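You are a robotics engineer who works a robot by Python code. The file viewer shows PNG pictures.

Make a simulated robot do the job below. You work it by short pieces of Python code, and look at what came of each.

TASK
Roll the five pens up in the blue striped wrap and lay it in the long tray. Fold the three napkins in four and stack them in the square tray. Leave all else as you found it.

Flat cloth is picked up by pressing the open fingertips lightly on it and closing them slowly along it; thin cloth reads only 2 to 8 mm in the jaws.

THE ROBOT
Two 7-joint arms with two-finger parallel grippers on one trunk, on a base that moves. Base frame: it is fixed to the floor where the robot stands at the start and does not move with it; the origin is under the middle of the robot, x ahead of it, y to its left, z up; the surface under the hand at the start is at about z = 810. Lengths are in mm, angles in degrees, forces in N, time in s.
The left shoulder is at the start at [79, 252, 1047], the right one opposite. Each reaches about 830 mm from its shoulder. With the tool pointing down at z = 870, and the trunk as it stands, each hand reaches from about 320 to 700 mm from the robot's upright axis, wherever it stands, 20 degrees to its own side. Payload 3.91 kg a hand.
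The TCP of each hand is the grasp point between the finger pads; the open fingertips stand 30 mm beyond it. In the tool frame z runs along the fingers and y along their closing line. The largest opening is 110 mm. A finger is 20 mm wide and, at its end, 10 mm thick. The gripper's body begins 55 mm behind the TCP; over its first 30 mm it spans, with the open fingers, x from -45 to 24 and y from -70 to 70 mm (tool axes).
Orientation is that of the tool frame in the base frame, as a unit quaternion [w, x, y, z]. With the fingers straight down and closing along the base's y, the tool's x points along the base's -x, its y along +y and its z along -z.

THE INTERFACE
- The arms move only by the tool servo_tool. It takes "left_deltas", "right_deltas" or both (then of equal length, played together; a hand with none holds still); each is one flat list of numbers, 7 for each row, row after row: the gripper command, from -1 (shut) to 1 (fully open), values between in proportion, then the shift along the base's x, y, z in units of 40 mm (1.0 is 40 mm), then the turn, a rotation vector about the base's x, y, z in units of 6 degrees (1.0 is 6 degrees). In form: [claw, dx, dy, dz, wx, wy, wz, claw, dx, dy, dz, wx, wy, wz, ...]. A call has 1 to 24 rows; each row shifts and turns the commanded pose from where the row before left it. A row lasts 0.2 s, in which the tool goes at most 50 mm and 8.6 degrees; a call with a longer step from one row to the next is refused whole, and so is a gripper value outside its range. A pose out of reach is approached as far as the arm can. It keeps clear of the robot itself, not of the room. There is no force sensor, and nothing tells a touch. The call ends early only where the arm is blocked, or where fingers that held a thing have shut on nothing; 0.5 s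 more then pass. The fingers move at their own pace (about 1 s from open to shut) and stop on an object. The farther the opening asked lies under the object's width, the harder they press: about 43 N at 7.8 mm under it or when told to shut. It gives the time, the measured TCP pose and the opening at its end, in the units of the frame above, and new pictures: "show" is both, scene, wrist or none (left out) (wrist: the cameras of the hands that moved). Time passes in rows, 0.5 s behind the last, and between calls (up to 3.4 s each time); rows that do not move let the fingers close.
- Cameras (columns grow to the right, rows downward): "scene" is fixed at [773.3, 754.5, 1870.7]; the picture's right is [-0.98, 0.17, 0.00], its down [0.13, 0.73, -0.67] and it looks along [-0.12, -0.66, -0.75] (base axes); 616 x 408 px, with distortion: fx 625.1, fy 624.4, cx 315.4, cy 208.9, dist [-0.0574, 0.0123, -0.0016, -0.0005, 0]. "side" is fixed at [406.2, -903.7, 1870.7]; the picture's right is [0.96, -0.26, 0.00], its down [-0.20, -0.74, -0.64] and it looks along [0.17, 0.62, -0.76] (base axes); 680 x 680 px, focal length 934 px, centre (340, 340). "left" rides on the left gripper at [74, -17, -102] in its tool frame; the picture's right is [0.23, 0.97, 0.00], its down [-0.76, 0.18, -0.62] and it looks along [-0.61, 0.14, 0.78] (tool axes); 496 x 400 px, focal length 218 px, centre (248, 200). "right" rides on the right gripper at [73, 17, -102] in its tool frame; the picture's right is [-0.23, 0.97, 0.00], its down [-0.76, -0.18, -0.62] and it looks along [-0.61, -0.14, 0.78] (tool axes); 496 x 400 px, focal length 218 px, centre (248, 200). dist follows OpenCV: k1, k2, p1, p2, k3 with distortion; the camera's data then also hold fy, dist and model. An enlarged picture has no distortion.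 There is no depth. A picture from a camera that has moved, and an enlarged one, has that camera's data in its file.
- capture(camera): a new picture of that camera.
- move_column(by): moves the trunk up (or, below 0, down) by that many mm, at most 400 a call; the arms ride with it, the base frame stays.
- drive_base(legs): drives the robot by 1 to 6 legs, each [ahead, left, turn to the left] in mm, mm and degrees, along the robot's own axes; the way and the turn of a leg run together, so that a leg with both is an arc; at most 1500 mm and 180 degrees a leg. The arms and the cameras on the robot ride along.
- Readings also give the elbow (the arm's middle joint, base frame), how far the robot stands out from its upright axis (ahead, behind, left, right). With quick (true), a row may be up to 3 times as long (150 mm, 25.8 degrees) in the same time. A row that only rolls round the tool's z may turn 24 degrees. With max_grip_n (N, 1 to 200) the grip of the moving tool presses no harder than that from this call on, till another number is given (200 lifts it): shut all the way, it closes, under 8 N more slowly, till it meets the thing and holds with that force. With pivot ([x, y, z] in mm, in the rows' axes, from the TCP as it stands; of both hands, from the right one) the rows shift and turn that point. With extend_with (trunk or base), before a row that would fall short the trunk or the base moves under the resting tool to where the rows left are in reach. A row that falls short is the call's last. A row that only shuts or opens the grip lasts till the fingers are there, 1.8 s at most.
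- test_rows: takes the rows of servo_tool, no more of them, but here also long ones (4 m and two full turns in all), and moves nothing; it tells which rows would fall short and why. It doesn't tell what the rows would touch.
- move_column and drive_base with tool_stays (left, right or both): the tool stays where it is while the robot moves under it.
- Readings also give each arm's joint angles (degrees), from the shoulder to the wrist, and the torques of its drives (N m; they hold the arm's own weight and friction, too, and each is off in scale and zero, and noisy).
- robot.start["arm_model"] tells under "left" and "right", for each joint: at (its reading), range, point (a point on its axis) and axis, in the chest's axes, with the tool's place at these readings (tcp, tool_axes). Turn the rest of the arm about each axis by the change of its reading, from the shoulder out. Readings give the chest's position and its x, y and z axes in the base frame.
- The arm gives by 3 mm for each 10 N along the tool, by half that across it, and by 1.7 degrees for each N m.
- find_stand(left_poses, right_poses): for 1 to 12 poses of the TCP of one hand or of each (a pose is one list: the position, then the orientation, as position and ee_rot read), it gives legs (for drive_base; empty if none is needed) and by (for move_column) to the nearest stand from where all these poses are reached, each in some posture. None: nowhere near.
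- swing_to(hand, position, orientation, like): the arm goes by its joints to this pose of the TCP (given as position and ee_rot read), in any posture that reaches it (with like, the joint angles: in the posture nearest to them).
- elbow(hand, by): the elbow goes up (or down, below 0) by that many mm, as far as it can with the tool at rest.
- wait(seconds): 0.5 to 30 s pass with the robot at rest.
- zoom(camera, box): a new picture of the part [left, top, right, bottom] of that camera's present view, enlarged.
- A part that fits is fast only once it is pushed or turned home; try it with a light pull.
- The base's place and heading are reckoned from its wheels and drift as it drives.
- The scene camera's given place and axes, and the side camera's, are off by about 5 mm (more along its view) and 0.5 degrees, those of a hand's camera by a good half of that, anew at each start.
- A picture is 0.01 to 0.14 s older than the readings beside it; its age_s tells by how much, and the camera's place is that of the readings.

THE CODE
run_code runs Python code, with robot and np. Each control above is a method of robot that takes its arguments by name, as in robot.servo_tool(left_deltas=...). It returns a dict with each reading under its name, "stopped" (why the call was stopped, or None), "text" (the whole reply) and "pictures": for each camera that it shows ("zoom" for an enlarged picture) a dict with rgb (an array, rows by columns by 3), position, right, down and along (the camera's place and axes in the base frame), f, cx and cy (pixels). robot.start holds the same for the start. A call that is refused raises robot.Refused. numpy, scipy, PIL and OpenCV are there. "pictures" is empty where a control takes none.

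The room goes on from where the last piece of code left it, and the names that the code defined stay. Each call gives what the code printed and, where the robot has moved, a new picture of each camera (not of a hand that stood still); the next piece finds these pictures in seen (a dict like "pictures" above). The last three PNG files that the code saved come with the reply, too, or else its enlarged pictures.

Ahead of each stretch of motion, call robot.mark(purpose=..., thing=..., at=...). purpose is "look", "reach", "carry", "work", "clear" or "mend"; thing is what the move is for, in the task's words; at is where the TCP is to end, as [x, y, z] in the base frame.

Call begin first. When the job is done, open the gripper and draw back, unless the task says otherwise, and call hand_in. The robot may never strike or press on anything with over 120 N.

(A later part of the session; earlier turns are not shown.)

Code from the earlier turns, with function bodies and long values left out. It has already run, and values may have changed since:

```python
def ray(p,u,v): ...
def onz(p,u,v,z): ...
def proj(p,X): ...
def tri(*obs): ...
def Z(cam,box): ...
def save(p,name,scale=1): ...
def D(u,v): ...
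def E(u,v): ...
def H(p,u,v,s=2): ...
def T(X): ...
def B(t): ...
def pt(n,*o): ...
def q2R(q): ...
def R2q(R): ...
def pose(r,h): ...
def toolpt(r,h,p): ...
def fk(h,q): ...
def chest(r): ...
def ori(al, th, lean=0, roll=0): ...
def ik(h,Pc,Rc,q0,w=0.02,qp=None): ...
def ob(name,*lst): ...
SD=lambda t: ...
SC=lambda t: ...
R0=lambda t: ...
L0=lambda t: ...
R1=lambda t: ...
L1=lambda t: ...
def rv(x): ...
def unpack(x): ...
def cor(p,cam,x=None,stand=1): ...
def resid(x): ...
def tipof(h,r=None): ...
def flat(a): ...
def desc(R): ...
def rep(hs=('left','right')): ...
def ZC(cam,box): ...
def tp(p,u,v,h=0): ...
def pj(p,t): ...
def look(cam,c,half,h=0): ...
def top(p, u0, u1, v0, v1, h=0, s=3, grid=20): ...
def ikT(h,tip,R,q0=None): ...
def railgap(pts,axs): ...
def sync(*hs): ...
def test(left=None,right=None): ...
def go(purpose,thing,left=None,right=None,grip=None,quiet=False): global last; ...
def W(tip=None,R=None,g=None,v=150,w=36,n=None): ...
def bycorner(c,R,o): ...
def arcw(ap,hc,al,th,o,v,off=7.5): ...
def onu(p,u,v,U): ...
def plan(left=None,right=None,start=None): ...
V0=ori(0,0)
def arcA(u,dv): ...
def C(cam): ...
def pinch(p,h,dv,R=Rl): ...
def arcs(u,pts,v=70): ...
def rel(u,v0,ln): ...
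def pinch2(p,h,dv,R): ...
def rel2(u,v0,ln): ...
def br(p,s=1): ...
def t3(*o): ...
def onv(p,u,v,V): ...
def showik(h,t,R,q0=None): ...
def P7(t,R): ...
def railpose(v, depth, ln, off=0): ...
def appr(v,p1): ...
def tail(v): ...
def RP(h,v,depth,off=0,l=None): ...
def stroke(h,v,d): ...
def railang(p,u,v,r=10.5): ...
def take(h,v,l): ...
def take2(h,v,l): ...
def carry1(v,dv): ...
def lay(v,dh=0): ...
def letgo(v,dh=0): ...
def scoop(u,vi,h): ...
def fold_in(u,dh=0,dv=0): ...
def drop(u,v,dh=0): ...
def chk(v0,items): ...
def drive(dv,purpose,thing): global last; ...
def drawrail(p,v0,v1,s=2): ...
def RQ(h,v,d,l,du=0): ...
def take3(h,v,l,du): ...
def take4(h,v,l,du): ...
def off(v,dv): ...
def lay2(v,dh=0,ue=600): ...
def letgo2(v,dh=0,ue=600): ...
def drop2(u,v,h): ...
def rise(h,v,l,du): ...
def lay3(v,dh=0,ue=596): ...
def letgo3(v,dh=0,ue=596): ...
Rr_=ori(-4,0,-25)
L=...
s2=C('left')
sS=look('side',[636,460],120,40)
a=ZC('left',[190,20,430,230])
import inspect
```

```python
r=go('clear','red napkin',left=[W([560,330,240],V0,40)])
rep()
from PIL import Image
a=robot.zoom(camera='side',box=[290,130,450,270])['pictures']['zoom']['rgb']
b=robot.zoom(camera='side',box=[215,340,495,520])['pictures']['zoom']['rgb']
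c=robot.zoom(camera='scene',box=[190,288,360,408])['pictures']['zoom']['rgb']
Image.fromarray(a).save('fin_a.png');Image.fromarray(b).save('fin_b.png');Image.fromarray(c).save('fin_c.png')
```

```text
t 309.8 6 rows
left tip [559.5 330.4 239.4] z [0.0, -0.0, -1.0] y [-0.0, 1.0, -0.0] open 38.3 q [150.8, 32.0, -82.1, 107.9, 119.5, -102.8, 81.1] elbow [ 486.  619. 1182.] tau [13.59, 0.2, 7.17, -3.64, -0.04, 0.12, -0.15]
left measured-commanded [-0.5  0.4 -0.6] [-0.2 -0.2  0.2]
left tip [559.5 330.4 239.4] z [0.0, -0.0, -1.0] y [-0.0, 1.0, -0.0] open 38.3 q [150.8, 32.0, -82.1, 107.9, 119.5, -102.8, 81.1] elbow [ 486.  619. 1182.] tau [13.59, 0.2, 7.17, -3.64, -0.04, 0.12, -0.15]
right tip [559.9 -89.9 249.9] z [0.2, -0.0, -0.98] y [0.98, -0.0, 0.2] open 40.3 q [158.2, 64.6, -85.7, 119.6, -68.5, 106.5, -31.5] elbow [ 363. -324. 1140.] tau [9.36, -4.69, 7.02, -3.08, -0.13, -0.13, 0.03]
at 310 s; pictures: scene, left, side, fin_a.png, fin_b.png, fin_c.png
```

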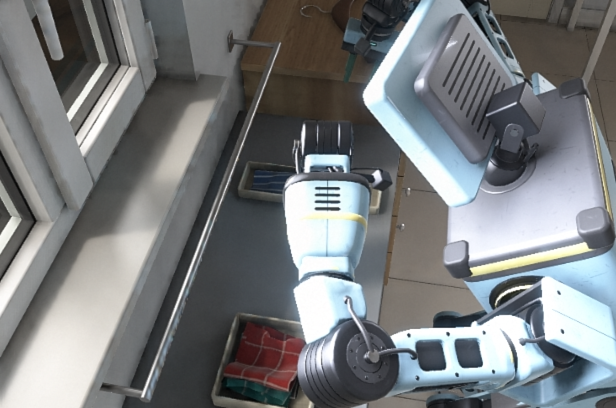

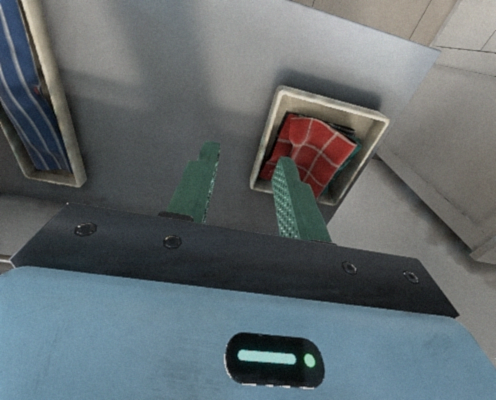

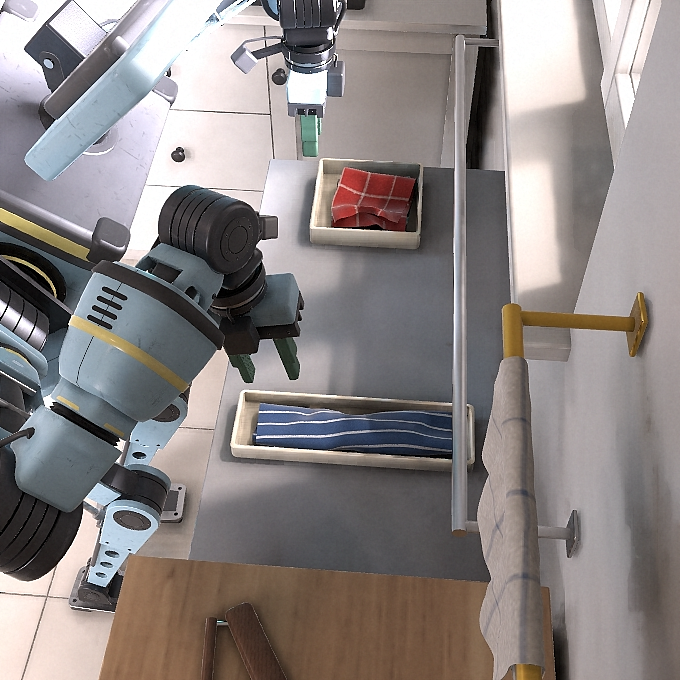

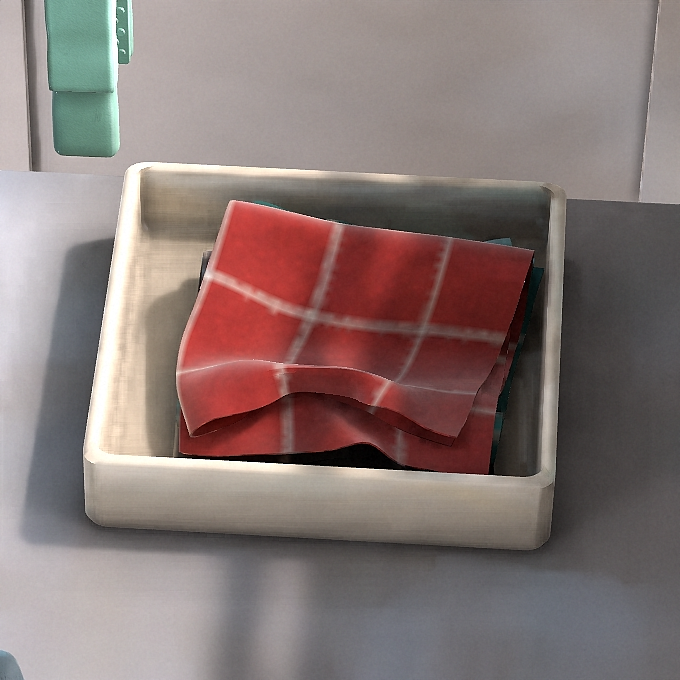

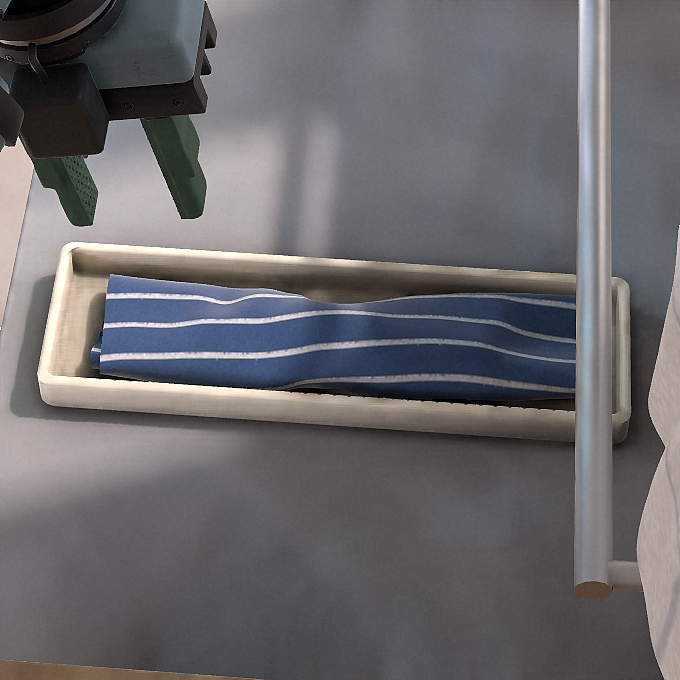

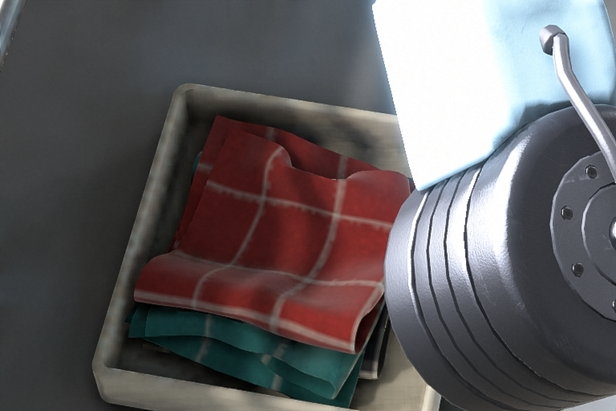

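Request:
hand_in()

```text
Handed in.
```

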